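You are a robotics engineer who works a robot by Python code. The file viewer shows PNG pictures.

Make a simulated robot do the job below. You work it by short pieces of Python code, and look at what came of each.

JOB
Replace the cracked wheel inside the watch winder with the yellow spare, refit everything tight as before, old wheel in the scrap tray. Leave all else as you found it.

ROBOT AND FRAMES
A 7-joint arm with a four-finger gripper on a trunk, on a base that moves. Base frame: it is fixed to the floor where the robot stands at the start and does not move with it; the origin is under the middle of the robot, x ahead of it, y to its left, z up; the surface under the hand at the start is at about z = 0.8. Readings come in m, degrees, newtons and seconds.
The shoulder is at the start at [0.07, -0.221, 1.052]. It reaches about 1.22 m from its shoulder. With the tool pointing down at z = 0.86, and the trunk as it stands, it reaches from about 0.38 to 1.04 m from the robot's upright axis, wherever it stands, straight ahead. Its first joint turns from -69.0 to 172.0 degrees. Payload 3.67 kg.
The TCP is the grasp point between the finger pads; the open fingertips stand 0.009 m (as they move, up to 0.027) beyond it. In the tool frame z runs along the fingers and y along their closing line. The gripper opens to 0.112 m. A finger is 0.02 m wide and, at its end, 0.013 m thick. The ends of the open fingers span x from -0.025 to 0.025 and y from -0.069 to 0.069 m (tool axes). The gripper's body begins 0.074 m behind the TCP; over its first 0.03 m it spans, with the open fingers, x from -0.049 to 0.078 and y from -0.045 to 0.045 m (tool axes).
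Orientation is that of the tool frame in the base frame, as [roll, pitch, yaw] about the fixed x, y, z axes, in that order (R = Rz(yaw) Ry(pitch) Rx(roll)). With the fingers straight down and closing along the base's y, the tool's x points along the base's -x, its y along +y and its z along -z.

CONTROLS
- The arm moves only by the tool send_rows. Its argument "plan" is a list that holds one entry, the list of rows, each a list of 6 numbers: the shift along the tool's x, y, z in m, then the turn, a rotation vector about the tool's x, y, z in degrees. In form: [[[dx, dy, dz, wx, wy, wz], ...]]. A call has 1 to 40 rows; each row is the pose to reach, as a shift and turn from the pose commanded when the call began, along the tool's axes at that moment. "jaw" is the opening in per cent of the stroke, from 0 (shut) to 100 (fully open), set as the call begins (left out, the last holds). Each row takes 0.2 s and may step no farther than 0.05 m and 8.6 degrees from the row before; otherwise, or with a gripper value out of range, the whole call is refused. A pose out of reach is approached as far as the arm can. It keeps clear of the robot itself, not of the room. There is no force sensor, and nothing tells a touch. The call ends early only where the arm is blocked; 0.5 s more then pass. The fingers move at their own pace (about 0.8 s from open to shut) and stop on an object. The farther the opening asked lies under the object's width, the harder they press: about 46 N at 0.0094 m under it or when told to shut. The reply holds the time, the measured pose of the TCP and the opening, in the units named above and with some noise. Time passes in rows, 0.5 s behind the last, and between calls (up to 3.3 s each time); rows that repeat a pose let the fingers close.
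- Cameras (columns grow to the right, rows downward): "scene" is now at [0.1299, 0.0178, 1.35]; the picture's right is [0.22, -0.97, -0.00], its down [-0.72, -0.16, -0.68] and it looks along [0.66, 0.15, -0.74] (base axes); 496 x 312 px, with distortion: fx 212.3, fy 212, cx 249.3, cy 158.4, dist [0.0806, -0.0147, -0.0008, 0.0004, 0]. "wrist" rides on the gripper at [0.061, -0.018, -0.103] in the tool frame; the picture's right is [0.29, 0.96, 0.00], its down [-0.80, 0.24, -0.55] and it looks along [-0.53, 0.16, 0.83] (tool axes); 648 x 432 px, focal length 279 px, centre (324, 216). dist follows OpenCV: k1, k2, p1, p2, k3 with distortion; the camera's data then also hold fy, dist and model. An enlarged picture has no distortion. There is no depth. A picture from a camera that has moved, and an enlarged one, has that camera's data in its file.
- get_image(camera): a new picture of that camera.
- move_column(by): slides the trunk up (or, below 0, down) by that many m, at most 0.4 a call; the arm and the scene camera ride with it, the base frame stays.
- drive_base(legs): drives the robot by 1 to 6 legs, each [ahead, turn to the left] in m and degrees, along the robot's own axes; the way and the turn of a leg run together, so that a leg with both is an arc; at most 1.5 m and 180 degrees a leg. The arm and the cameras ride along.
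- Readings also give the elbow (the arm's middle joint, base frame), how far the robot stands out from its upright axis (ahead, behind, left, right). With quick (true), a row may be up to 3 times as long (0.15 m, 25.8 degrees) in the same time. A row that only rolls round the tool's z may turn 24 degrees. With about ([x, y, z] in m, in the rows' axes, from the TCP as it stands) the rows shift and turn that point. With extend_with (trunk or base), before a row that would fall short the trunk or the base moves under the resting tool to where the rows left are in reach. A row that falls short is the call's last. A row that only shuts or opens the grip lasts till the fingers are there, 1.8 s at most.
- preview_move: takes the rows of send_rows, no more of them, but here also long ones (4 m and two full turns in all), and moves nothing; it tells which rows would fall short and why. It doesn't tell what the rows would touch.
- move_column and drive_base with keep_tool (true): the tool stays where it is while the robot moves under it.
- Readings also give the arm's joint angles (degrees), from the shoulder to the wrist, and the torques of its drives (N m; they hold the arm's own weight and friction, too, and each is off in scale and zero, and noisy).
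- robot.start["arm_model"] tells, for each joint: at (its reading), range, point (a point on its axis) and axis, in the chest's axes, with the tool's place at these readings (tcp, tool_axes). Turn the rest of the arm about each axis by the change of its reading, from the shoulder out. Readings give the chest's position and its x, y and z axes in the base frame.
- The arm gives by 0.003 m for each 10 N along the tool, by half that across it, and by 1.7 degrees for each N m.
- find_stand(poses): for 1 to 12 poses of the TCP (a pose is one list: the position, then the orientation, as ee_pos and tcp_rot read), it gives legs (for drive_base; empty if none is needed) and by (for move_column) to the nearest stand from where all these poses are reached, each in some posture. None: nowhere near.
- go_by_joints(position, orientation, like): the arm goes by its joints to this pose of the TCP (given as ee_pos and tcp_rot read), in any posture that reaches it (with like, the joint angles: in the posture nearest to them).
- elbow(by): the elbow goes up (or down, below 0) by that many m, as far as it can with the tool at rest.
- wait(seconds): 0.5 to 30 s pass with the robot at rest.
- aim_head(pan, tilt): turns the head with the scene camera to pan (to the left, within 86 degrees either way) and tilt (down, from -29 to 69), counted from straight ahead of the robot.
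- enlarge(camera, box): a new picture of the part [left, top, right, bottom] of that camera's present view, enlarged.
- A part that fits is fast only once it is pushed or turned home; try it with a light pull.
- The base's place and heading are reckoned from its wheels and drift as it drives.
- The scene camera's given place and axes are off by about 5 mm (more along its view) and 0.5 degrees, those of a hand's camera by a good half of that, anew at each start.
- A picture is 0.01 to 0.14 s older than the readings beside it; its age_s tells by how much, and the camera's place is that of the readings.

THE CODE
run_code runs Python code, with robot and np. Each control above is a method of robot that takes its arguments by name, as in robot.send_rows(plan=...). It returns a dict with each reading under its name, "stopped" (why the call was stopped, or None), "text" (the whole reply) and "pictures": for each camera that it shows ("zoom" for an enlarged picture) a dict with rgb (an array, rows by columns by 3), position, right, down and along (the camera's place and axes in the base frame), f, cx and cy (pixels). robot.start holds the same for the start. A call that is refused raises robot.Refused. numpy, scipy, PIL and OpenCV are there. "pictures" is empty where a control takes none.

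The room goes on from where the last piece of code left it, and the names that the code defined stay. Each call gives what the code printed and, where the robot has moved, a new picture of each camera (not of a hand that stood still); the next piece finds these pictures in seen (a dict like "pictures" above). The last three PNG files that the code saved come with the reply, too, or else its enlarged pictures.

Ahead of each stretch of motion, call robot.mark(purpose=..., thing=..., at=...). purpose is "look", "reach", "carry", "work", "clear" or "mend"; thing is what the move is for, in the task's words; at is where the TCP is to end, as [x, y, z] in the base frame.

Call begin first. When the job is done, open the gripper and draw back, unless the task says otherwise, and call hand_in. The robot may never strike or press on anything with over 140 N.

Request:
begin()

```text
The code runs in /workdir/runs/start0.
t: 0.0
ee_pos: [0.6832, -0.2698, 1.1315]
tcp_rot: [-180.0, 0.0, -179.9]
gripper_width: 0.112
joint angles: [164.9, 3.1, -2.7, 102.4, -2.6, -62.4, -2.2]
joint torques: [37.75, -8.27, 2.48, -22.74, -0.07, 0.28, -0.02]
elbow: [0.2441, -0.2505, 1.5431]
trunk travel left (down, up): [-0.5, 0.34]
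robot x, y, heading: [0.0027, -0.0046, -0.2]
stands out: [0.735, 0.28, 0.3, 0.348]
chest position: [0.0006, -0.0003, 1.0523]
chest axes: [[1.0, 0.0, -0.0001], [0.0, 1.0, 0.0003], [0.0001, -0.0003, 1.0]]
head pan, tilt: [12.9, 47.4]
at 0 s; pictures: scene, wrist
```

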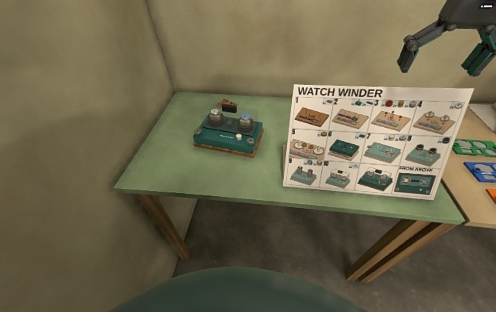

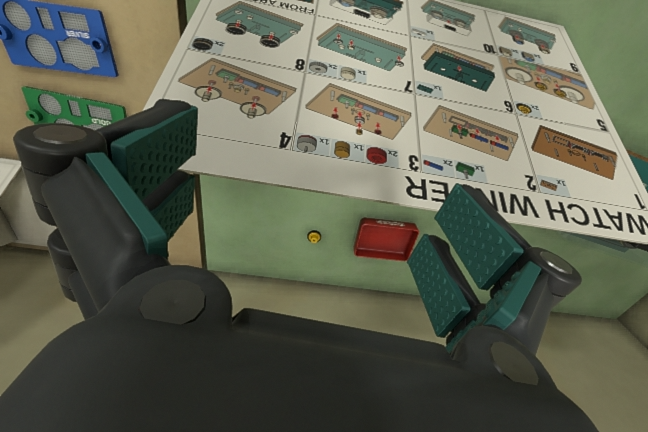

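```python
from PIL import Image
import json
print({k:(v if k not in ('pictures',) else None) for k,v in robot.start.items()})
for c,p in robot.start['pictures'].items():
    print(c,{k:v for k,v in p.items() if k!='rgb'})
def save(p,name,s=1):
    im=Image.fromarray(np.asarray(p['rgb']).astype(np.uint8))
    if s!=1: im=im.resize((int(im.width*s),int(im.height*s)),Image.LANCZOS)
    im.save(name)
r=robot.enlarge(camera='scene',box=[280,80,480,205]); save(r['pictures']['zoom'],'a.png'); print(r['pictures']['zoom']['rgb'].shape)
r=robot.enlarge(camera='scene',box=[180,90,280,165]); save(r['pictures']['zoom'],'b.png')
```

```text
{'stopped': None, 'text': 't: 0.0\nee_pos: [0.6832, -0.2698, 1.1315]\ntcp_rot: [-180.0, 0.0, -179.9]\ngripper_width: 0.112\njoint angles: [164.9, 3.1, -2.7, 102.4, -2.6, -62.4, -2.2]\njoint torques: [37.75, -8.27, 2.48, -22.74, -0.07, 0.28, -0.02]\nelbow: [0.2441, -0.2505, 1.5431]\ntrunk travel left (down, up): [-0.5, 0.34]\nrobot x, y, heading: [0.0027, -0.0046, -0.2]\nstands out: [0.735, 0.28, 0.3, 0.348]\nchest position: [0.0006, -0.0003, 1.0523]\nchest axes: [[1.0, 0.0, -0.0001], [0.0, 1.0, 0.0003], [0.0001, -0.0003, 1.0]]\nhead pan, tilt: [12.9, 47.4]', 't': 0.0, 'ee_pos': [0.6832, -0.2698, 1.1315], 'tcp_rot': [-180.0, 0.0, -179.9], 'gripper_width': 0.112, 'joint angles': [164.9, 3.1, -2.7, 102.4, -2.6, -62.4, -2.2], 'joint torques': [37.75, -8.27, 2.48, -22.74, -0.07, 0.28, -0.02], 'elbow': [0.2441, -0.2505, 1.5431], 'trunk travel left (down, up)': [-0.5, 0.34], 'robot x, y, heading': [0.0027, -0.0046, -0.2], 'stands out': [0.735, 0.28, 0.3, 0.348], 'chest position': [0.0006, -0.0003, 1.0523], 'chest axes': [[1.0, 0.0, -0.0001], [0.0, 1.0, 0.0003], [0.0001, -0.0003, 1.0]], 'head pan, tilt': [12.9, 47.4], 'pictures': None, 'arm_model': {'at':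 [164.89, 3.08, -2.65, 102.37, -2.57, -62.41, -2.17], 'range': [[-66.0, 170.0], [-23.0, 147.0], [-147.0, 147.0], [2.0, 144.0], [-164.0, 164.0], [-115.0, 115.0], [-172.0, 172.0]], 'point': [[0.0698, -0.1358, 0.0001], [0.0698, -0.2212, 0.0002], [0.1104, -0.2295, 0.1506], [0.2403, -0.2507, 0.4919], [0.3932, -0.2581, 0.4532], [0.6823, -0.2691, 0.302], [0.6823, -0.2691, 0.247]], 'axis': [[0.0, -1.0, 0.0003], [0.9655, -0.0001, -0.2605], [0.2601, -0.0535, 0.9641], [0.0587, 0.9975, 0.0395], [0.8857, -0.0338, -0.463], [-0.0379, -0.9993, 0.0003], [0.0002, -0.0003, -1.0]], 'slides': [False, False, False, False, False, False, False], 'tcp': [0.6824, -0.2692, 0.0805], 'tool_axes': [[-1.0, 0.0, -0.0002], [0.0, 1.0, -0.0003], [0.0002, -0.0003, -1.0]]}}
scene {'position': array([0.1299, 0.0178, 1.35  ]), 'right': array([ 2.230e-01, -9.748e-01, -3.000e-04]), 'down': array([-0.7175, -0.1639, -0.677 ]), 'along': array([ 0.6599,  0.1512, -0.7359]), 'f': 212.3, 'cx': 249.3, 'cy': 158.4, 'fy': 212.0, 'dist': array([ 0.0806, -0.0147, -0.0008,  0.0004,  0.    ]), 'model': 'radial', 'age_s': 0.098}
wrist {'position': array([ 0.6219, -0.2896,  1.2358]), 'right': array([-2.872e-01,  9.579e-01,  8.000e-04]), 'down': array([0.7975, 0.2385, 0.5542]), 'along': array([ 0.5307,  0.1598, -0.8324]), 'f': 278.6, 'cx': 324.0, 'cy': 216.0, 'age_s': 0.119}
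(312, 496, 3)
at 0 s; pictures: a.png, b.png
```

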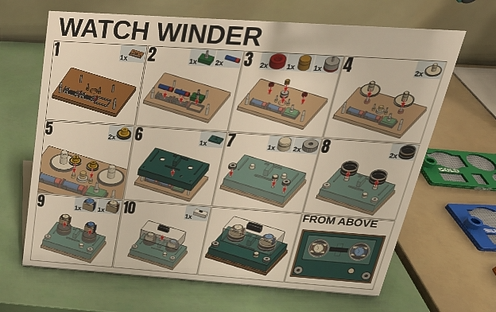

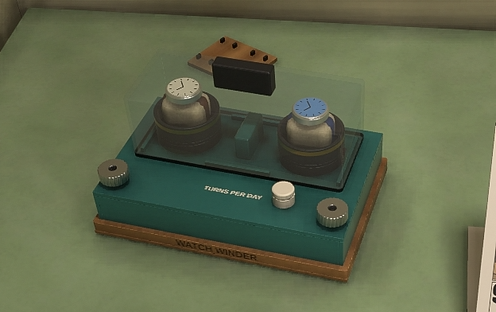

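```python
def zoom(cam,box,name=None,s=2):
    r=robot.enlarge(camera=cam,box=box); p=r['pictures']['zoom']
    if name: save(p,name,s)
    return p
zoom('scene',[290,90,380,146],'a.png',2.5)
zoom('scene',[375,88,465,144],'b.png',2.5)
zoom('scene',[283,130,373,190],'c.png',2.5)
```

```text
at 0 s; pictures: a.png, b.png, c.png
```

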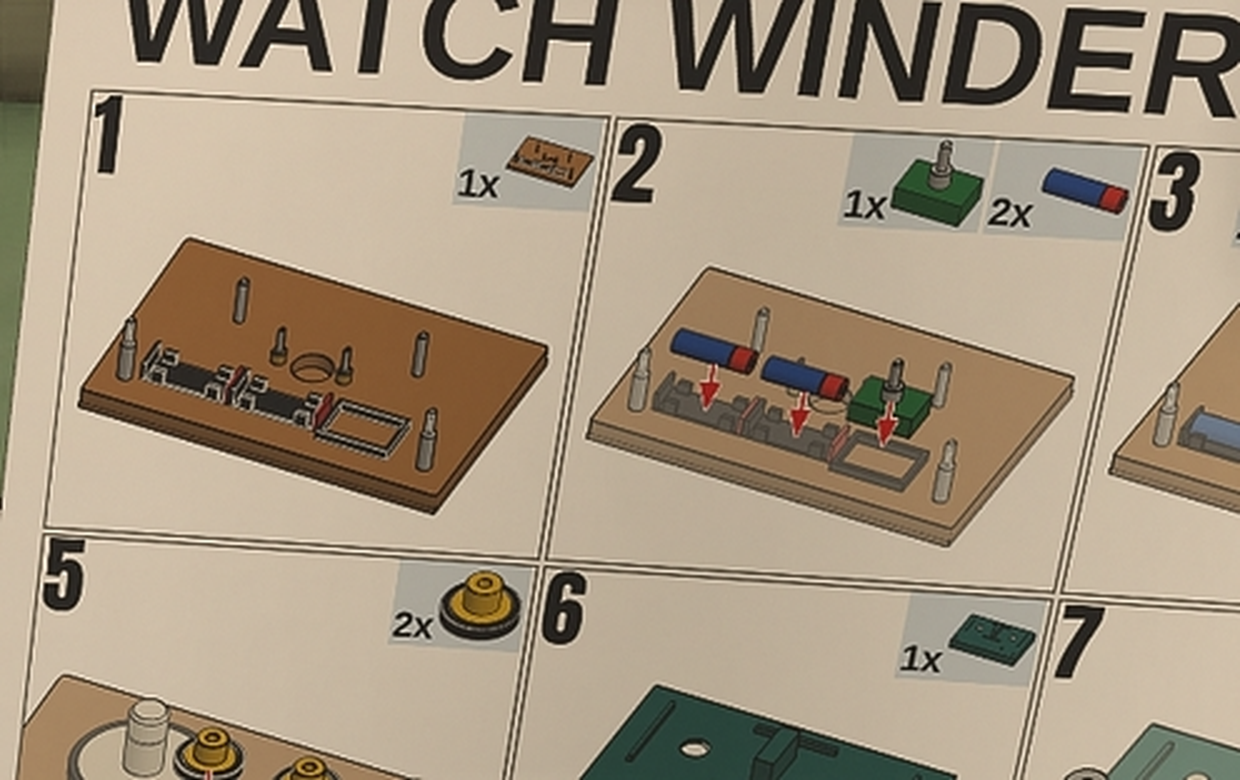

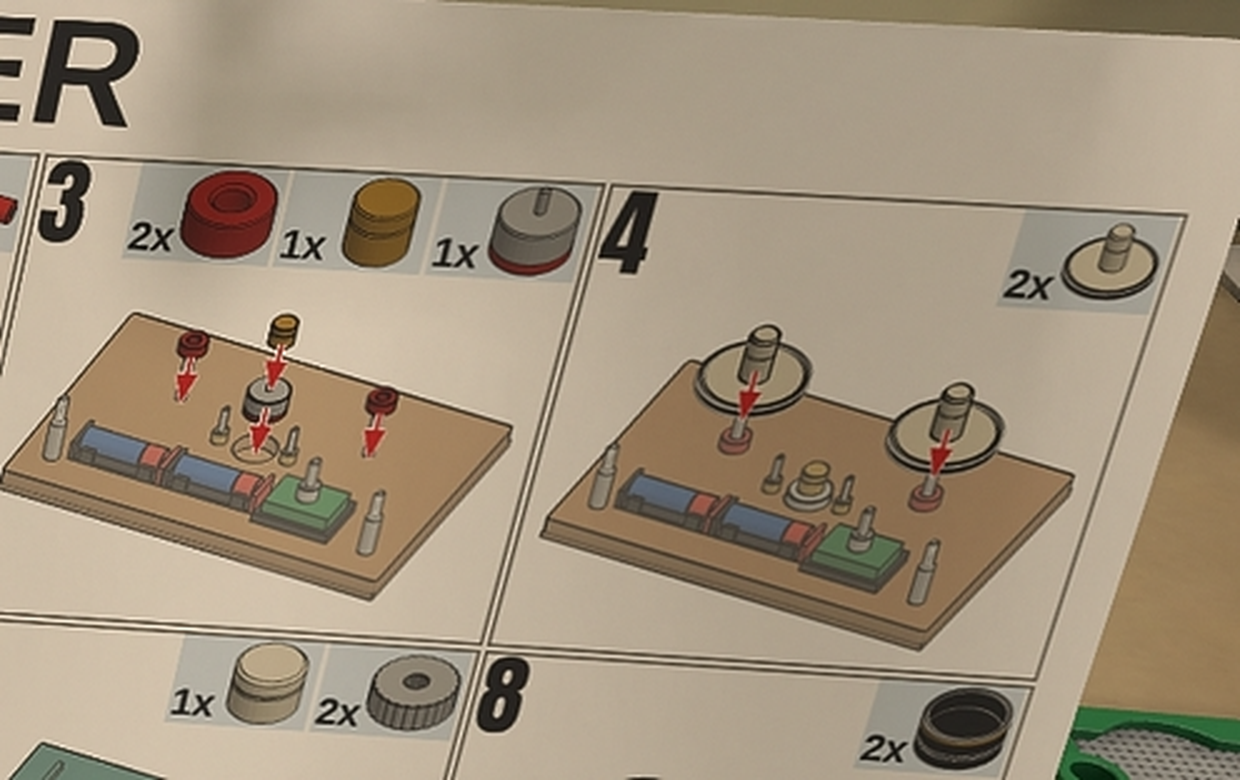

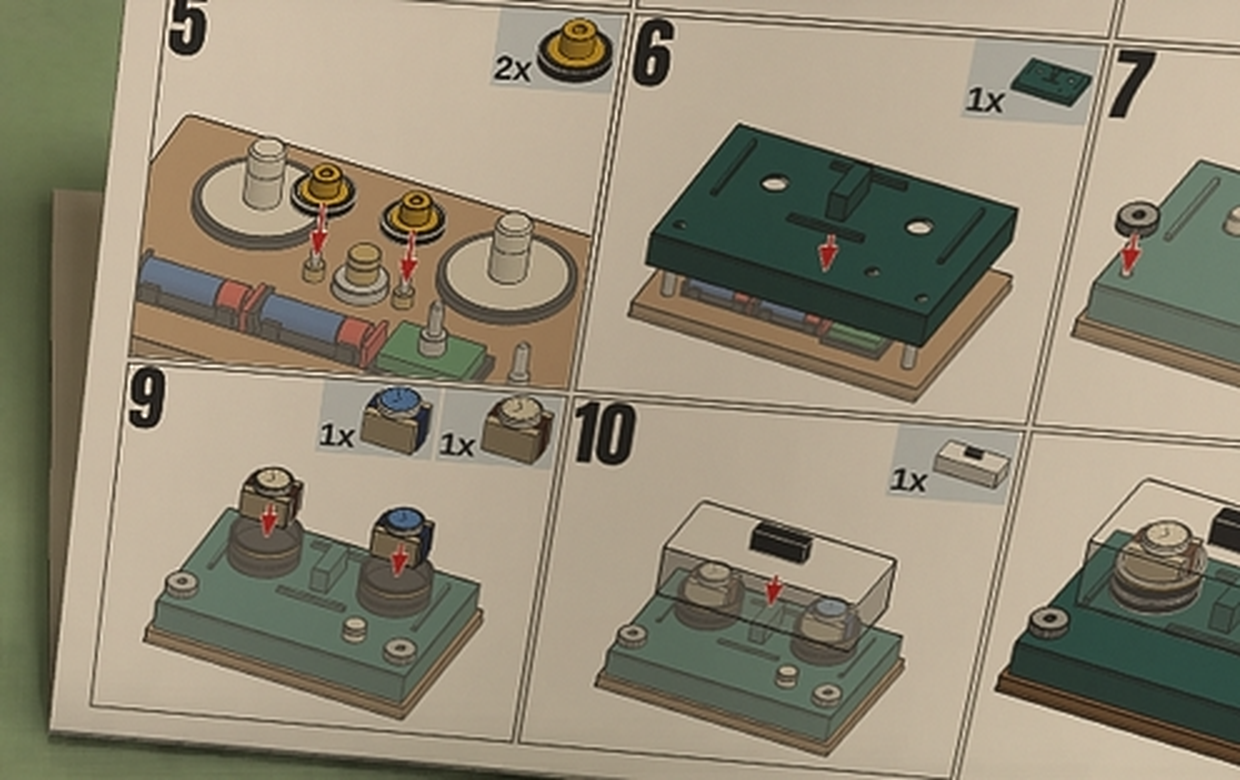

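```python
zoom('scene',[360,135,455,200],'a.png',2.5)
p=zoom('wrist',[170,0,420,170]); Image.fromarray(p['rgb']).rotate(180).resize((1296,864),Image.LANCZOS).save('b.png')
p=zoom('wrist',[400,10,648,200]); Image.fromarray(p['rgb']).rotate(180).resize((1296,864),Image.LANCZOS).save('c.png')
```

```text
at 0 s; pictures: a.png, b.png, c.png
```

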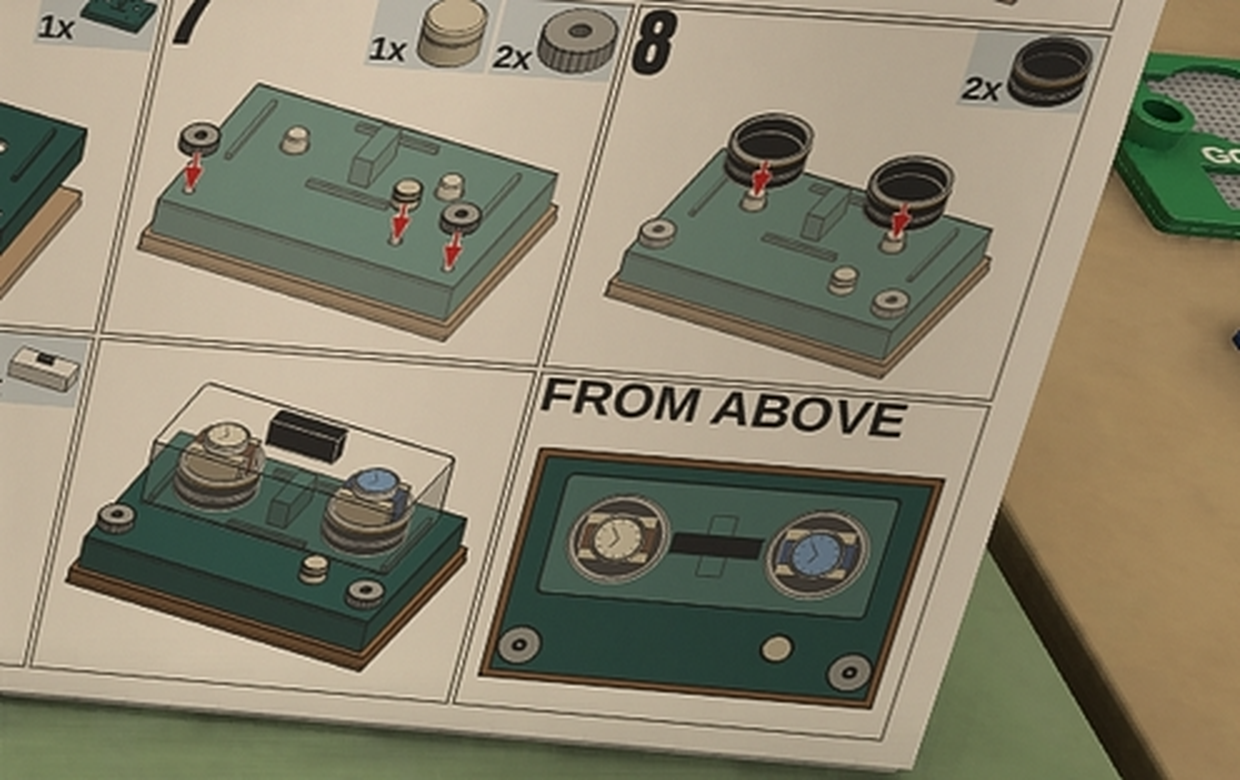

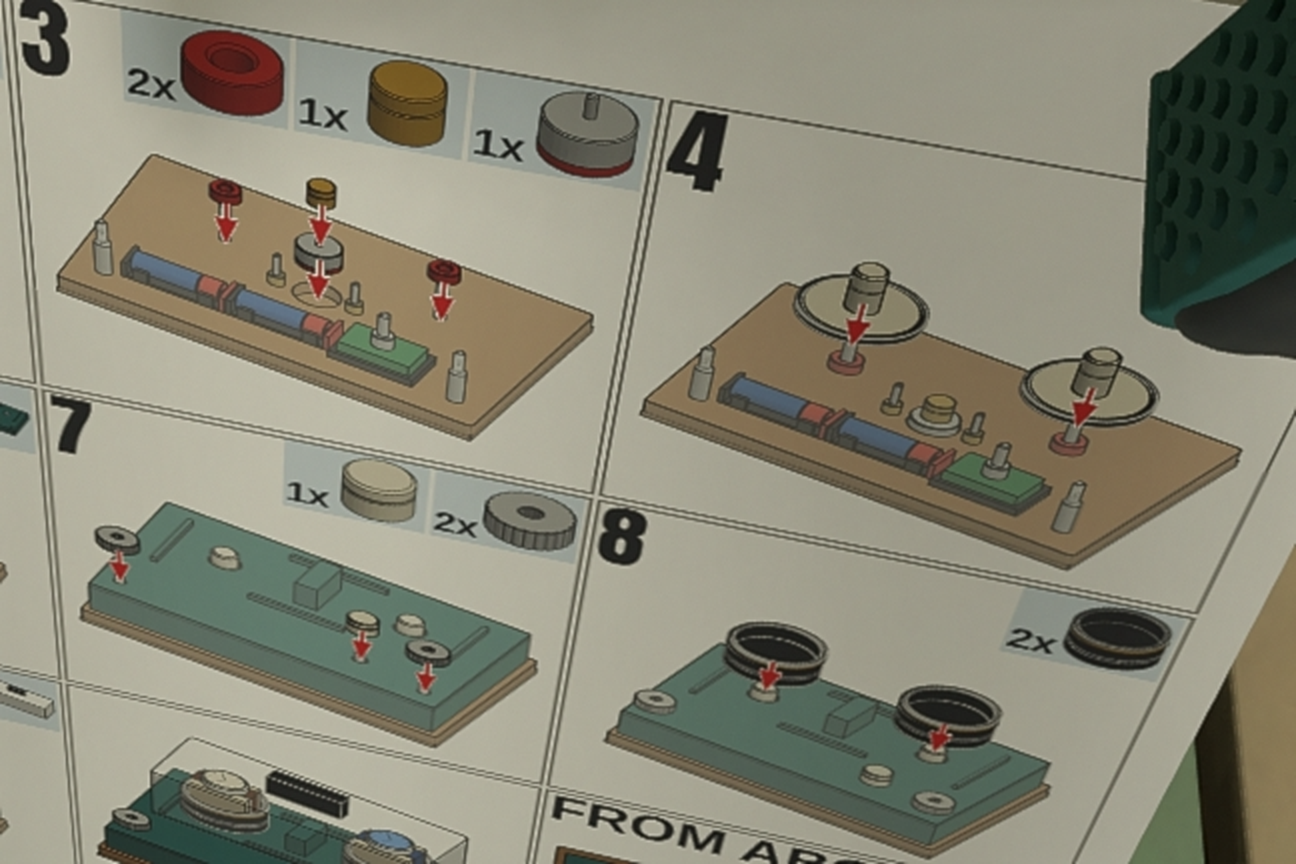

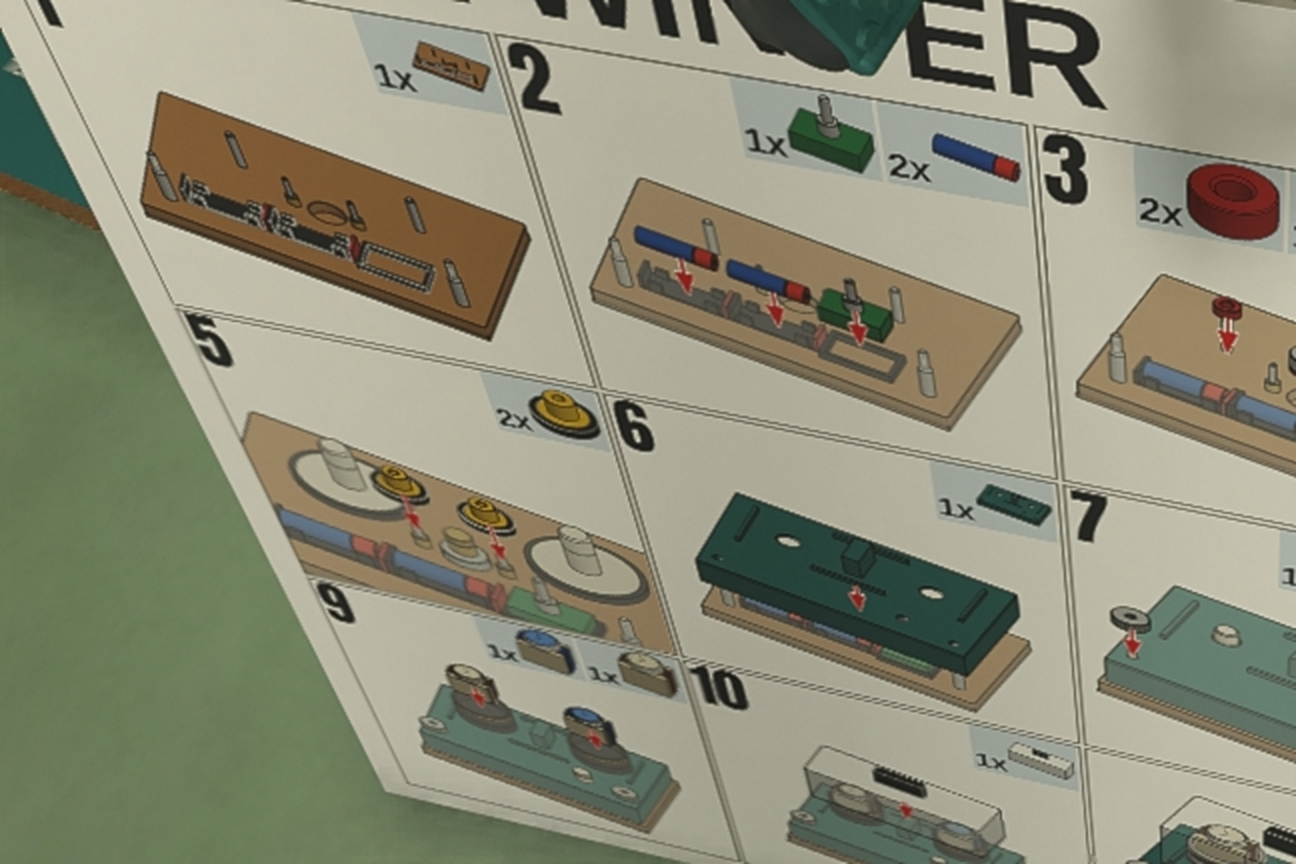

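```python
p=zoom('wrist',[295,200,430,290]); Image.fromarray(p['rgb']).rotate(180).resize((1296,864),Image.LANCZOS).save('a.png')
zoom('scene',[188,98,270,160],'b.png',2.5)
zoom('scene',[100,60,496,312],'c.png',2.5)
```

```text
at 0 s; pictures: a.png, b.png, c.png
```

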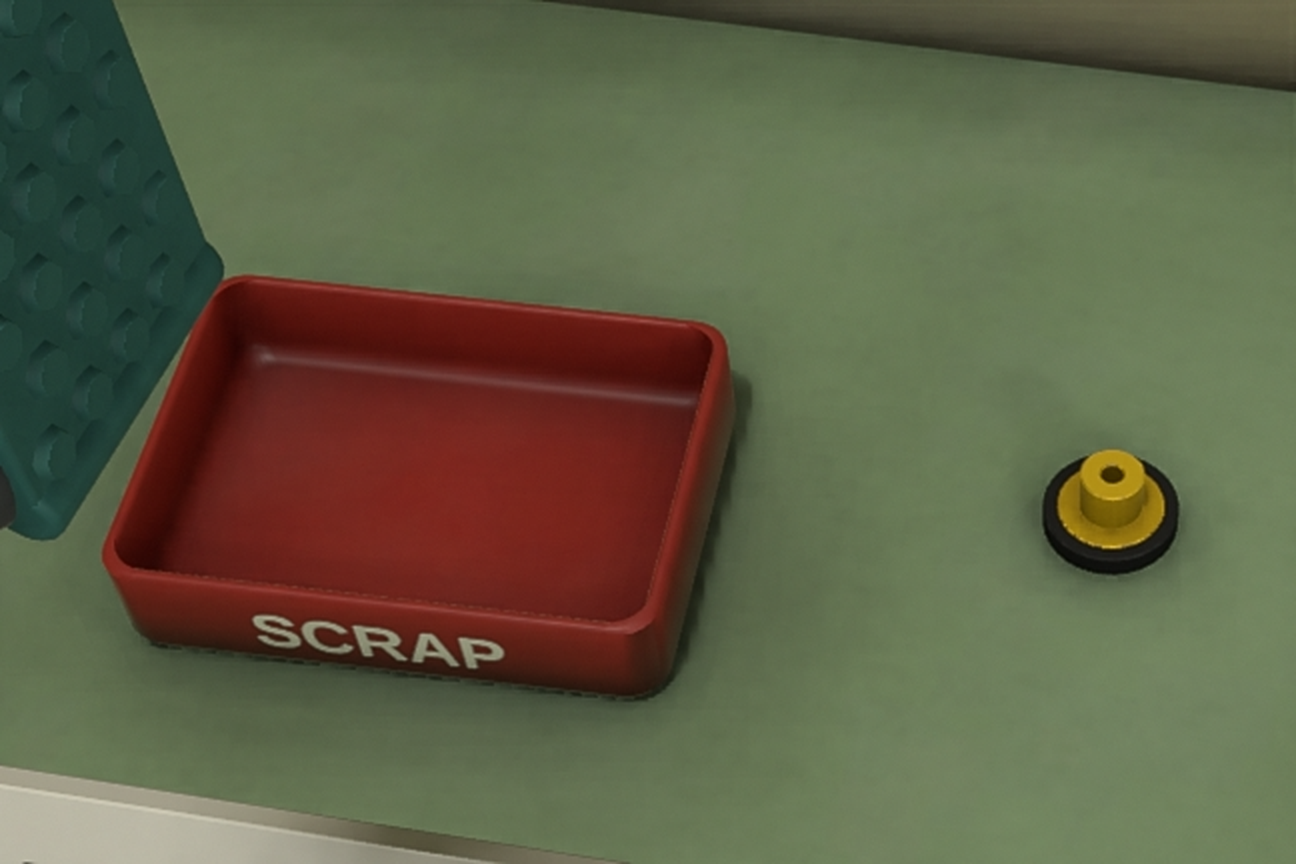

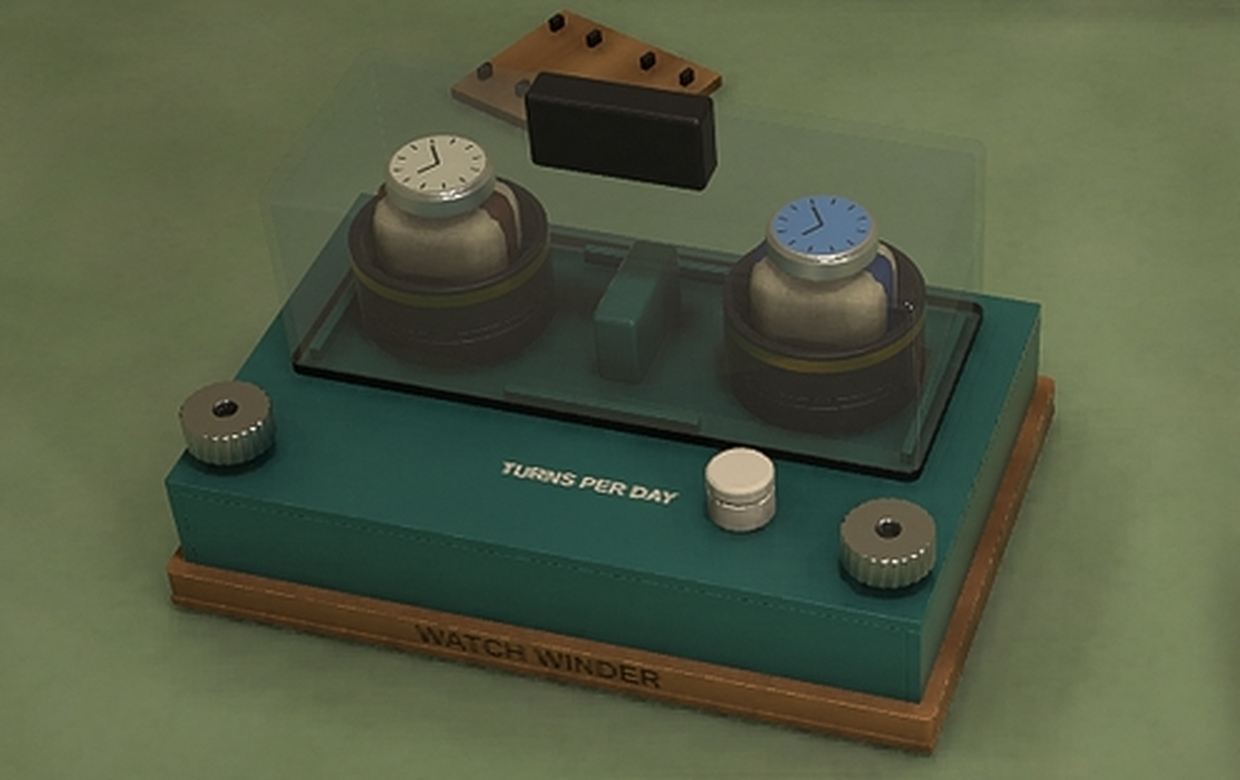

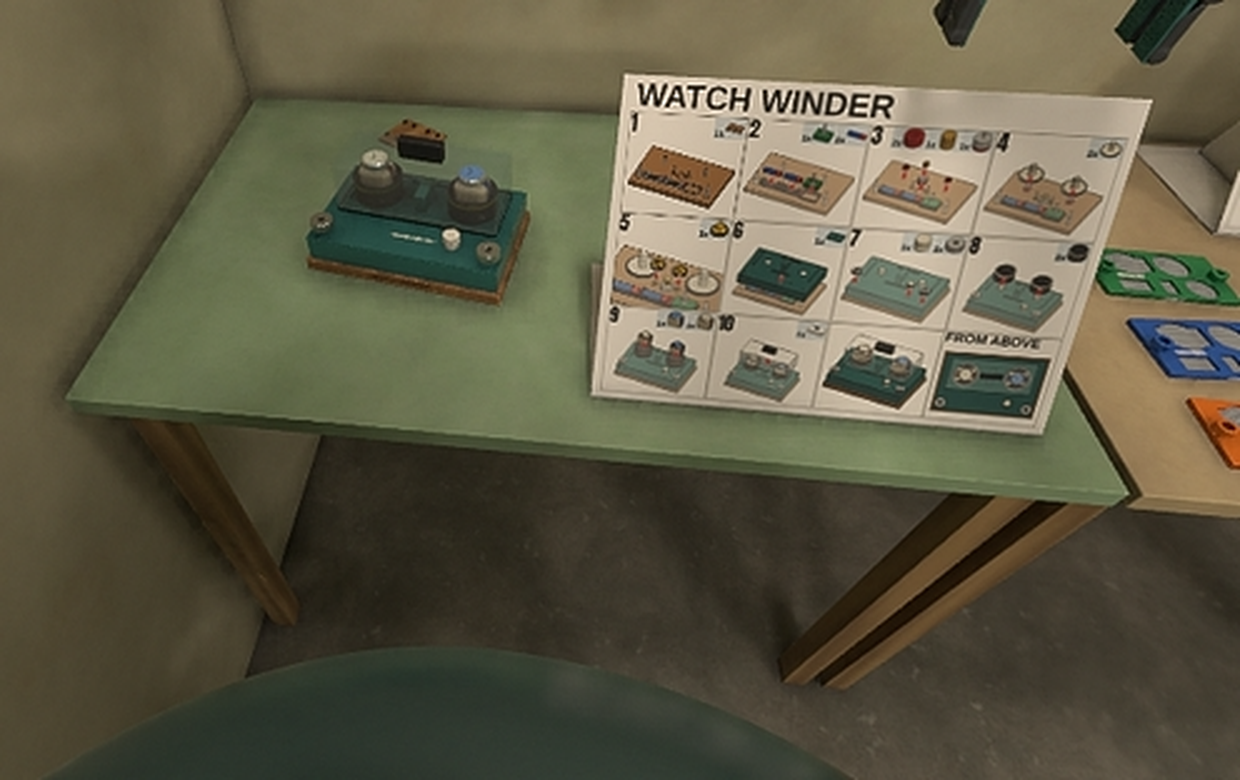

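```python
import cv2
from scipy.spatial.transform import Rotation as Rot
from scipy.optimize import least_squares
np.set_printoptions(precision=4,suppress=True,linewidth=160)
def ray(p,u,v):
    f=p['f']; fy=p.get('fy',f)
    if 'dist' in p and p['dist'] is not None and np.any(np.asarray(p['dist'])!=0):
        K=np.array([[f,0,p['cx']],[0,fy,p['cy']],[0,0,1.]])
        x,y=cv2.undistortPoints(np.array([[[u,v]]],float),K,np.asarray(p['dist'],float)).ravel()
    else: x,y=(u-p['cx'])/f,(v-p['cy'])/fy
    d=np.asarray(p['along'])+x*np.asarray(p['right'])+y*np.asarray(p['down'])
    return np.asarray(p['position'],float),d/np.linalg.norm(d)
def onz(p,u,v,z):
    o,d=ray(p,u,v); return o+d*(z-o[2])/d[2]
def proj(p,X):
    X=np.atleast_2d(X)-np.asarray(p['position'])
    z=X@p['along']; x=X@p['right']/z; y=X@p['down']/z
    if 'dist' in p and p['dist'] is not None:
        k1,k2,p1,p2,k3=p['dist']; r2=x*x+y*y; k=1+k1*r2+k2*r2*r2+k3*r2**3
        x,y=x*k+2*p1*x*y+p2*(r2+2*x*x), y*k+p1*(r2+2*y*y)+2*p2*x*y
    return np.c_[p['f']*x+p['cx'],p.get('fy',p['f'])*y+p['cy']].squeeze()
def tri(obs):
    A=np.zeros((3,3));b=np.zeros(3)
    for p,u,v in obs:
        o,d=ray(p,u,v);M=np.eye(3)-np.outer(d,d);A+=M;b+=M@o
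    X=np.linalg.solve(A,b)
    return X,[float(np.linalg.norm(np.cross(X-ray(p,u,v)[0],ray(p,u,v)[1]))) for p,u,v in obs]
S0=robot.start['pictures']['scene'];W0=robot.start['pictures']['wrist']
Z1=zoom('scene',[188,98,270,160]); print({k:v for k,v in Z1.items() if k!='rgb'},Z1['rgb'].shape)
Z2=zoom('scene',[100,60,496,312])
for n,(u,v) in dict(tFL=(67,400),tBL=(253,99),tFR=(1128,495),sheetBL=(591,397),sheetBR=(1043,435),stand=(592,265)).items():
    print(n,onz(Z2,u/2.5,v/2.5,0.8))
for n,(u,v) in dict(FL=(172,603),FR=(932,756),BR=(1055,412)).items():
    print(n,onz(Z1,u/2.5,v/2.5,0.8))
print('spare',onz(W0,314,236,0.8),'tray',onz(W0,386,238,0.8))
print('sheet TL',tri([(Z2,624/2.5,73/2.5),(W0,647,243)]))
print('sheet TR',tri([(Z2,1152/2.5,99/2.5),(W0,140,165)]))
save(W0,'a.png',2); save(S0,'b.png',2.5)
```

```text
{'position': array([0.1299, 0.0178, 1.35  ]), 'right': array([ 0.223 , -0.9748, -0.0003]), 'down': array([-0.7175, -0.1639, -0.677 ]), 'along': array([ 0.6599,  0.1512, -0.7359]), 'f': 1072.9, 'cx': 349.6, 'cy': 303.2, 'age_s': 0.098} (312, 496, 3)
tFL [0.4106 0.5026 0.8   ]
tBL [0.968 0.576 0.8  ]
tFR [ 0.5298 -0.4715  0.8   ]
sheetBL [0.5287 0.0016 0.8   ]
sheetBR [ 0.5803 -0.4183  0.8   ]
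stand [0.716  0.0228 0.8   ]
FL [0.6375 0.346  0.8   ]
FR [0.6274 0.1152 0.8   ]
BR [0.7807 0.1082 0.8   ]
spare [ 0.9508 -0.2112  0.8   ] tray [ 0.9147 -0.073   0.8   ]
sheet TL (array([0.6889, 0.0204, 1.0527]), [0.0031819994333398545, 0.003181999433340172])
sheet TR (array([ 0.725 , -0.3883,  1.0649]), [0.004578407151262089, 0.004578407151262197])
at 0 s; pictures: a.png, b.png
```

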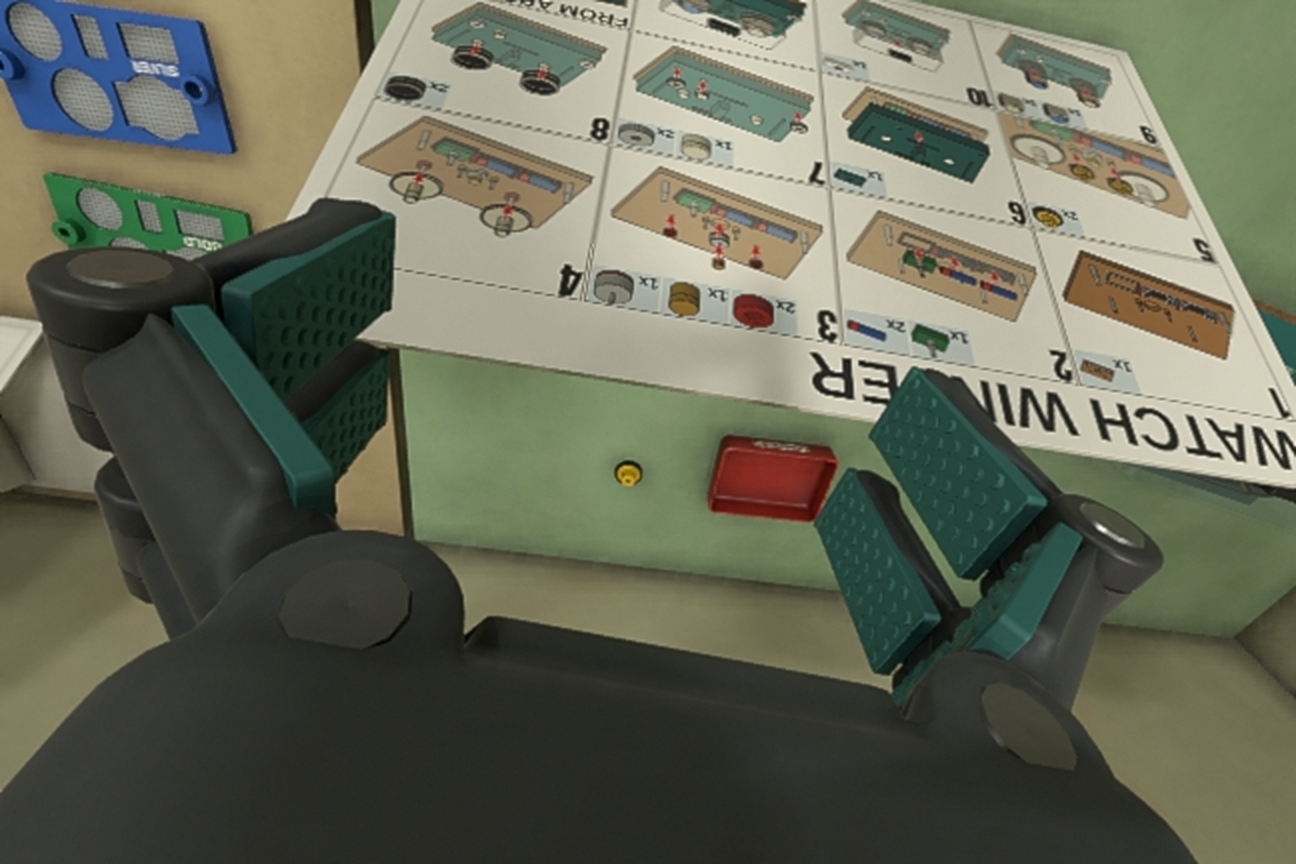

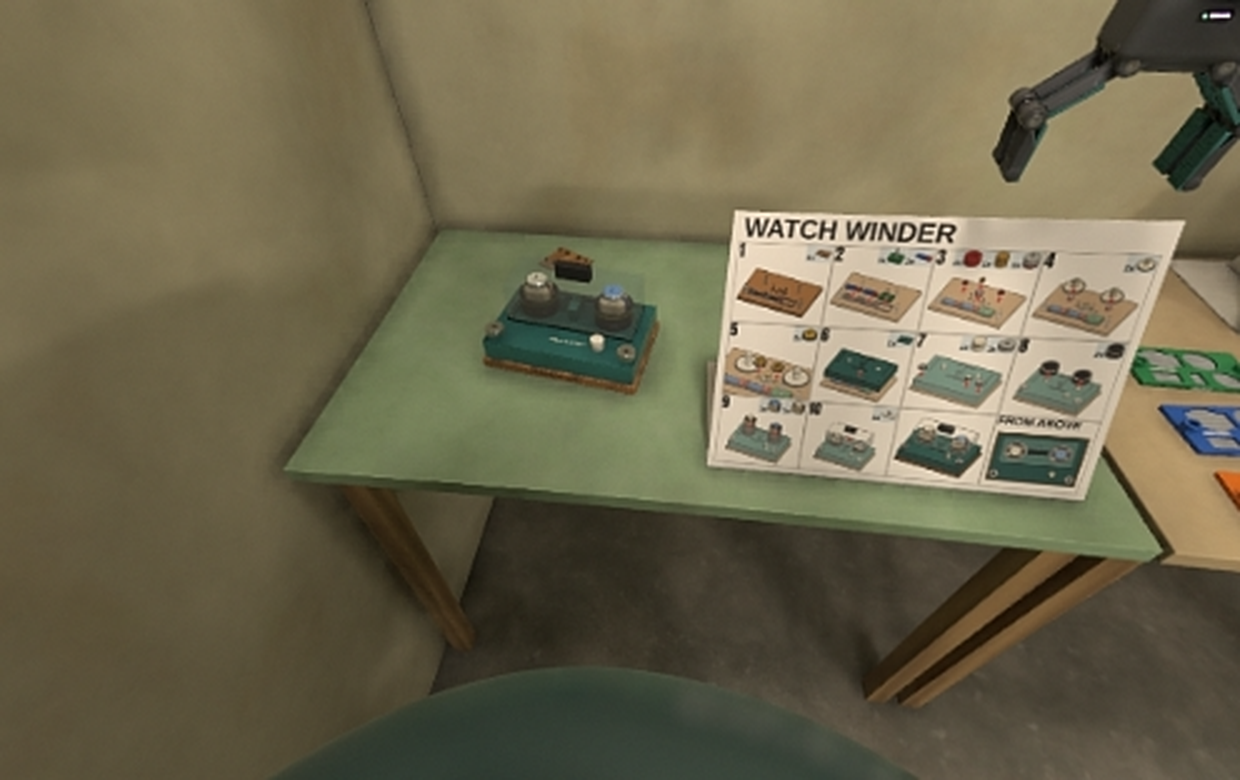

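```python
r=robot.get_image(camera='wrist'); print({k:v for k,v in r.items() if k!='pictures'})
for i in range(5):
    r=robot.get_image(camera='wrist'); p=r['pictures']['wrist']; print(p['position'],p['along'],p['right'])
print('floor-wall',onz(S0,495/2.5,497/2.5,0),onz(S0,430/2.5,692/2.5,0))
print('corner',onz(S0,437/2.5,228/2.5,0.8))
print('table back',onz(W0,412/2,541/2,0.8),onz(W0,1235/2,638/2,0.8))
def height(p,uvb,uvt,zb):
    B=onz(p,*uvb,zb); o,d=ray(p,*uvt); t=np.dot(B[:2]-o[:2],d[:2])/np.dot(d[:2],d[:2]); return B,o+d*t
q=lambda u,v:(u/2.5,v/2.5)
print('plate',height(Z1,q(932,756),q(936,716),0.8))
print('deck',height(Z1,q(920,703),q(922,622),0.812))
for n,uv in dict(FL=(167,482),FR=(922,622),BR=(1041,304),BL=(361,194)).items(): print('deck',n,onz(Z1,*q(*uv),0.843))
print('hood',height(Z1,q(297,370),q(262,197),0.843))
for n,uv in dict(FL=(294,372),FR=(917,478),BR=(981,305)).items(): print('hood',n,onz(Z1,*q(*uv),0.843))
for z in (0.92,0.93,0.94): print('handle',z,[onz(Z1,*q(*uv),z) for uv in [(526,93),(702,118),(714,96),(538,72)]])
for n,uv in dict(nutL=(225,408),nutR=(888,528),knob=(740,470)).items(): print(n,onz(Z1,*q(*uv),0.857))
for n,uv in dict(a=(452,93),b=(565,10),c=(722,80)).items(): print('wood',n,onz(Z1,*q(*uv),0.803))
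```

```text
{'stopped': None, 'text': 'taken', 'taken': ''}
[ 0.6219 -0.2896  1.2358] [ 0.5307  0.1598 -0.8324] [-0.2872  0.9579  0.0008]
[ 0.6219 -0.2896  1.2358] [ 0.5307  0.1598 -0.8324] [-0.2872  0.9579  0.0008]
[ 0.6219 -0.2896  1.2358] [ 0.5307  0.1598 -0.8324] [-0.2872  0.9579  0.0008]
[ 0.6219 -0.2896  1.2358] [ 0.5307  0.1598 -0.8324] [-0.2872  0.9579  0.0008]
[ 0.6219 -0.2896  1.2358] [ 0.5307  0.1598 -0.8324] [-0.2872  0.9579  0.0008]
floor-wall [0.8651 0.5711 0.    ] [0.3646 0.5159 0.    ]
corner [0.9749 0.5823 0.8   ]
table back [ 1.1083 -0.4095  0.8   ] [0.9856 0.5846 0.8   ]
plate (array([0.6274, 0.1152, 0.8   ]), array([0.6276, 0.1144, 0.8162]))
deck (array([0.6354, 0.1205, 0.812 ]), array([0.6355, 0.1204, 0.8435]))
deck FL [0.6436 0.3413 0.843 ]
deck FR [0.636  0.1205 0.843 ]
deck BR [0.7788 0.1143 0.843 ]
deck BL [0.7861 0.3357 0.843 ]
hood (array([0.6987, 0.3235, 0.843 ]), array([0.6988, 0.3235, 0.9047]))
hood FL [0.6977 0.324  0.843 ]
hood FR [0.6926 0.1342 0.843 ]
hood BR [0.7743 0.132  0.843 ]
handle 0.92 [array([0.7422, 0.2588, 0.92  ]), array([0.7414, 0.2071, 0.92  ]), array([0.7526, 0.2066, 0.92  ]), array([0.753 , 0.2587, 0.92  ])]
handle 0.93 [array([0.728 , 0.2532, 0.93  ]), array([0.7272, 0.2027, 0.93  ]), array([0.7381, 0.2023, 0.93  ]), array([0.7386, 0.2531, 0.93  ])]
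handle 0.94 [array([0.7137, 0.2476, 0.94  ]), array([0.713 , 0.1983, 0.94  ]), array([0.7236, 0.1979, 0.94  ]), array([0.7241, 0.2475, 0.94  ])]
nutL [0.6626 0.3288 0.857 ]
nutR [0.6554 0.1343 0.857 ]
knob [0.6694 0.1795 0.857 ]
wood a [0.9029 0.3502 0.803 ]
wood b [0.9641 0.327  0.803 ]
wood c [0.9325 0.2579 0.803 ]
at 0 s; pictures: none, as the robot has not moved
```

```python
import pickle
def Ryaw(yaw): return Rot.from_euler('z',yaw,degrees=True)*Rot.from_euler('x',180,degrees=True)
def measR(r): return Rot.from_euler('xyz',r['tcp_rot'],degrees=True)
class St: pass
st=St(); st.p=np.array(robot.start['ee_pos']); st.yaw=180.1; st.last=robot.start; st.log=[]; st.views=[]
def plan_path(wps,start=None,acc=0.5):
    """wps: list of (x,y,z,yaw,speed[,blend]); returns array of poses (x,y,z,yaw), one each 0.2 s"""
    P=[np.r_[st.p,st.yaw] if start is None else np.array(start,float)]+[np.array(w[:4],float) for w in wps]
    V=[w[4] for w in wps]; B=[w[5] if len(w)>5 else 0.03 for w in wps]
    K=0.2/38. # m per degree equivalent
    L=lambda a,b:max(np.linalg.norm((b-a)[:3]),1e-9)
    pts=[P[0]];vs=[]
    def line(a,b,v):
        n=max(2,int(max(L(a,b),abs(b[3]-a[3])*K)/0.0005))
        for t in np.linspace(0,1,n+1)[1:]: pts.append(a+(b-a)*t); vs.append(v)
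    cur=P[0]
    for i in range(1,len(P)):
        if i<len(P)-1 and B[i-1]>0:
            l0,l1=L(P[i-1],P[i]),L(P[i],P[i+1])
            d0=min(B[i-1],l0*0.5);d1=min(B[i-1],l1*0.5)
            a=P[i]+(P[i-1]-P[i])*d0/l0; c=P[i]+(P[i+1]-P[i])*d1/l1
            line(cur,a,V[i-1])
            for t in np.linspace(0,1,61)[1:]:
                pts.append((1-t)**2*a+2*t*(1-t)*P[i]+t*t*c); vs.append(V[i-1]*(1-t)+V[i]*t)
            cur=c
        else:
            line(cur,P[i],V[i-1]); cur=P[i]
    pts=np.array(pts); vs=np.array(vs)
    dl=np.linalg.norm(np.diff(pts[:,:3],axis=0),axis=1); da=np.abs(np.diff(pts[:,3]))
    ds=np.maximum(np.maximum(dl,da*K),1e-9)
    vlim=ds/np.maximum(np.maximum(dl/vs,da/40.),1e-9)
    v=np.r_[0.02,np.minimum(vlim[:-1],vlim[1:]),0.01]; v=np.maximum(v,1e-4)
    for i in range(len(ds)): v[i+1]=min(v[i+1],np.sqrt(v[i]**2+2*acc*ds[i]))
    for i in range(len(ds)-1,-1,-1): v[i]=min(v[i],np.sqrt(v[i+1]**2+2*acc*ds[i]))
    dt=np.maximum(2*ds/(v[:-1]+v[1:]),ds/vlim); T=np.r_[0,np.cumsum(dt)]
    n=max(1,int(np.ceil(T[-1]/0.2))); ts=np.linspace(0,T[-1],n+1)[1:]
    return np.stack([np.interp(ts,T,pts[:,k]) for k in range(4)],1)
def to_rows(poses):
    R0=Ryaw(st.yaw)
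    return [[float(x) for x in np.r_[R0.inv().apply(q[:3]-st.p),0,0,-(q[3]-st.yaw)]] for q in poses]
def report(r,tag=''):
    R=measR(r); e=(R*Ryaw(st.yaw).inv()).as_rotvec(degrees=True)
    print(f"{tag} t={r['t']} cmd={st.p.round(4)} yaw={st.yaw:.1f} err_mm={((np.array(r['ee_pos'])-st.p)*1000).round(1)} erot={e.round(2)} w={r['gripper_width']} stop={r['stopped']}\n   q={r['joint angles']} tau={r['joint torques']} chest={r['chest position']}")
def send(poses,jaw=None,tag='',quiet=False):
    poses=np.atleast_2d(np.array(poses,float))
    while len(poses):
        ch,poses=poses[:40],poses[40:]
        kw={} if jaw is None else dict(jaw=float(jaw))
        r=robot.send_rows(plan=[to_rows(ch)],**kw); jaw=None
        st.p=ch[-1,:3].copy(); st.yaw=float(ch[-1,3]); st.last=r
        st.log.append((tag,st.p.copy(),st.yaw,{k:v for k,v in r.items() if k!='pictures'}))
        if not quiet or r['stopped']: report(r,tag)
        if r['stopped']: print(r['text']); raise RuntimeError('stopped')
    return r
def go(wps,jaw=None,tag='',**k): return send(plan_path(wps),jaw,tag,**k)
def grip(jaw,tag='grip',n=1): return send([np.r_[st.p,st.yaw]]*n,jaw,tag)
def prev(wps):
    r=robot.preview_move(plan=[to_rows(plan_path(wps)[:40])]); print(r['text'])
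def J(w): return w/0.112*100
w=[(0.70,-0.05,1.135,220,0.22,0.08),(0.725,0.11,1.10,250,0.2)]
print(plan_path(w)); prev(w+[(0.735,0.229,0.935,268,0.2)])
for pos,yaw in [([0.95,-0.21,0.83],180),([0.915,-0.07,0.85],180),([0.53,0.23,0.87],178),([0.66,0.33,0.87],178),([0.88,0.12,0.85],268)]:
    print(robot.find_stand(poses=[list(pos)+list(Ryaw(yaw).as_euler('xyz',degrees=True))])['text'])
```

```text
[[  0.6843  -0.256    1.1317 182.6126]
 [  0.6868  -0.2224   1.1323 188.7089]
 [  0.6902  -0.1787   1.133  196.6326]
 [  0.6935  -0.1351   1.1336 204.5565]
 [  0.6971  -0.0919   1.1333 212.4148]
 [  0.7016  -0.05     1.1304 220.1116]
 [  0.7067  -0.0095   1.1251 227.6189]
 [  0.7124   0.0295   1.1176 234.9149]
 [  0.7184   0.068    1.1092 242.1222]
 [  0.7232   0.0985   1.1025 247.8465]
 [  0.725    0.11     1.1    250.    ]]
every row is in reach
legs: [[0.075, 0.0]]
by: 0.0
legs: [[0.075, 0.0]]
by: 0.0
legs: []
by: 0.0
legs: [[0.0, -90.0], [-0.075, 0.0], [0.0, 90.0]]
by: 0.0
legs: [[0.0, 45.0], [0.1061, 0.0], [0.0, -45.0]]
by: 0.0
at 0 s; pictures: scene, wrist
```

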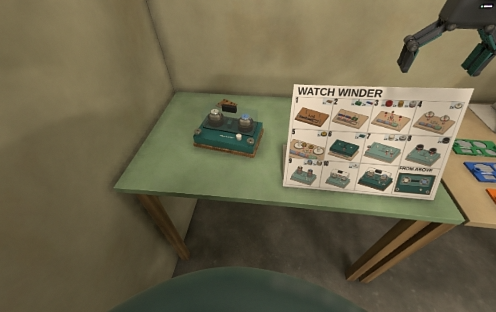

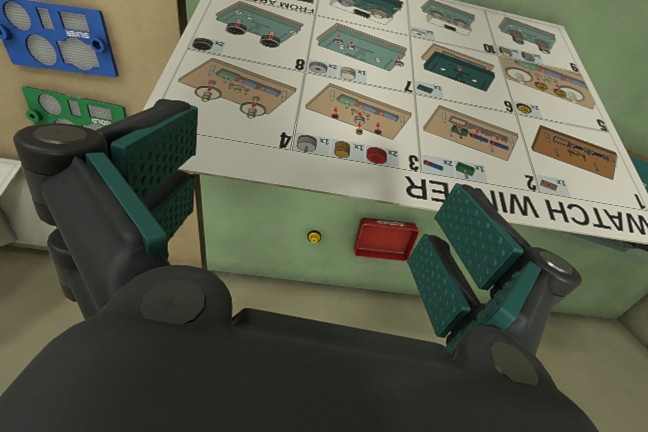

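```python
AM=robot.start['arm_model']
AX=np.array(AM['axis']);PT=np.array(AM['point']);Q0=np.array(AM['at']);RG=np.array(AM['range'])
def fk(q,full=False):
    R=np.eye(3);t=np.zeros(3);pts=[]
    for i in range(7):
        pts.append(R@PT[i]+t)
        Ri=Rot.from_rotvec(AX[i]/np.linalg.norm(AX[i])*np.radians(q[i]-Q0[i])).as_matrix()
        t=R@(PT[i]-Ri@PT[i])+t; R=R@Ri
    p=R@np.array(AM['tcp'])+t; Rt=R@np.array(AM['tool_axes']).T
    return (p,Rt,pts) if full else (p,Rt)
def ik(pos,yaw,chest=(0,0,1.052),head=0,q0=None):
    Rc=Rot.from_euler('z',head,degrees=True)
    pl=Rc.inv().apply(np.array(pos)-chest); Rl=Rc.inv()*Ryaw(yaw)
    q0=Q0 if q0 is None else q0
    def f(q):
        p,R=fk(q); return np.r_[(p-pl)*1000,(Rot.from_matrix(R)*Rl.inv()).as_rotvec(degrees=True)*5,(q-q0)[:6]*0.01]
    s=least_squares(f,np.clip(q0,RG[:,0]+1,RG[:,1]-1),bounds=(RG[:,0],RG[:,1]))
    return s.x,np.linalg.norm(s.fun[:6])
T=[([0.95,-0.21,0.83],180),([0.915,-0.07,0.85],180),([0.95,-0.21,1.12],180),([0.53,0.23,0.87],178),([0.66,0.33,0.87],178),([0.88,0.12,0.85],268),([0.735,0.29,0.89],268),([0.735,0.23,1.0],268),([0.6,0.43,0.85],268),([0.86,0.2,0.89],268)]
for ch,h in [((0,0,1.052),0),((0.1,0.02,1.052),12),((0.1,0.03,1.2),15)]:
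    print(ch,h)
    for pos,yaw in T:
        q,e=ik(pos,yaw,ch,h); print(pos,q.round(0),round(e,1))
for pos,yaw in T:
    rows=to_rows([np.array([0.70,-0.1,1.14,200]),np.r_[pos[:2],1.14,yaw],np.r_[pos,yaw]])
    print(pos,robot.preview_move(plan=[rows])['text'])
print(robot.find_stand(poses=[list(pos)+list(Ryaw(yaw).as_euler('xyz',degrees=True)) for pos,yaw in T])['text'])
```

```text
(0, 0, 1.052) 0
[0.95, -0.21, 0.83] [121.  -0.   1.  66.  -1. -56.   1.] 0.0
[0.915, -0.07, 0.85] [125.  -8.   6.  71.  -0. -54.  10.] 0.0
[0.95, -0.21, 1.12] [134.  -0.   1.  53.  -0. -80.   1.] 0.0
[0.53, 0.23, 0.87] [153. -23.  39. 108.  -2. -36.  48.] 0.0
[0.66, 0.33, 0.87] [134. -23.  41.  81. -20. -52.  58.] 0.0
[0.88, 0.12, 0.85] [125. -20.  12.  66.   1. -57. -66.] 0.0
[0.735, 0.29, 0.89] [133. -23.  33.  74. -12. -56. -43.] 0.0
[0.735, 0.23, 1.0] [145. -23.  25.  78.   3. -61. -56.] 0.0
[0.6, 0.43, 0.85] [121. -23.  59.  75. -45. -62. -11.] 0.0
[0.86, 0.2, 0.89] [127. -23.  17.  61.  -0. -62. -60.] 0.0
(0.1, 0.02, 1.052) 12
[0.95, -0.21, 0.83] [136.  12.  -8.  94.  -4. -41.   1.] 0.0
[0.915, -0.07, 0.85] [138.   3.  -1.  98.  -3. -40.  11.] 0.0
[0.95, -0.21, 1.12] [153.   9.  -9.  84.  -4. -67.   1.] 0.0
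[0.53, 0.23, 0.87] [159. -17.  38. 126.  -1. -27.  55.] 0.0
[0.66, 0.33, 0.87] [149. -22.  30. 103.   2. -39.  49.] 0.0
[0.88, 0.12, 0.85] [137.  -8.   9.  95.  -0. -42. -63.] 0.0
[0.735, 0.29, 0.89] [146. -19.  24.  99.   2. -43. -47.] 0.0
[0.735, 0.23, 1.0] [156. -13.  22. 102.   3. -51. -52.] 0.0
[0.6, 0.43, 0.85] [142. -23.  42.  96. -17. -42. -18.] 0.0
[0.86, 0.2, 0.89] [140. -13.  14.  91.   1. -47. -58.] 0.0
(0.1, 0.03, 1.2) 15
[0.95, -0.21, 0.83] [124.  17.  -9.  93.  -3. -30.  -1.] 0.0
[0.915, -0.07, 0.85] [127.   7.  -3.  99.  -3. -28.  10.] 0.0
[0.95, -0.21, 1.12] [148.  13. -13.  93.  -5. -52.   0.] 0.0
[0.53, 0.23, 0.87] [143. -23.  30. 127.  -9. -10.  63.] 0.0
[0.66, 0.33, 0.87] [135. -23.  25. 105.  -7. -26.  56.] 0.0
[0.88, 0.12, 0.85] [126.  -6.   6.  96.  -2. -30. -63.] 0.0
[0.735, 0.29, 0.89] [134. -20.  18. 102.  -1. -29. -46.] 0.0
[0.735, 0.23, 1.0] [145. -13.  19. 108.   0. -35. -50.] 0.0
[0.6, 0.43, 0.85] [127. -23.  37.  97. -33. -32.  -5.] 0.0
[0.86, 0.2, 0.89] [129. -11.  10.  94.  -1. -34. -57.] 0.0
[0.95, -0.21, 0.83] every row is in reach
[0.915, -0.07, 0.85] every row is in reach
[0.95, -0.21, 1.12] every row is in reach
[0.53, 0.23, 0.87] every row is in reach
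[0.66, 0.33, 0.87] every row is in reach
[0.88, 0.12, 0.85] every row is in reach
[0.735, 0.29, 0.89] every row is in reach
[0.735, 0.23, 1.0] every row is in reach
[0.6, 0.43, 0.85] every row is in reach
[0.86, 0.2, 0.89] every row is in reach
legs: [[0.0, 45.0], [0.1061, 0.0], [0.0, -30.0]]
by: 0.0
at 0 s; pictures: scene, wrist
```

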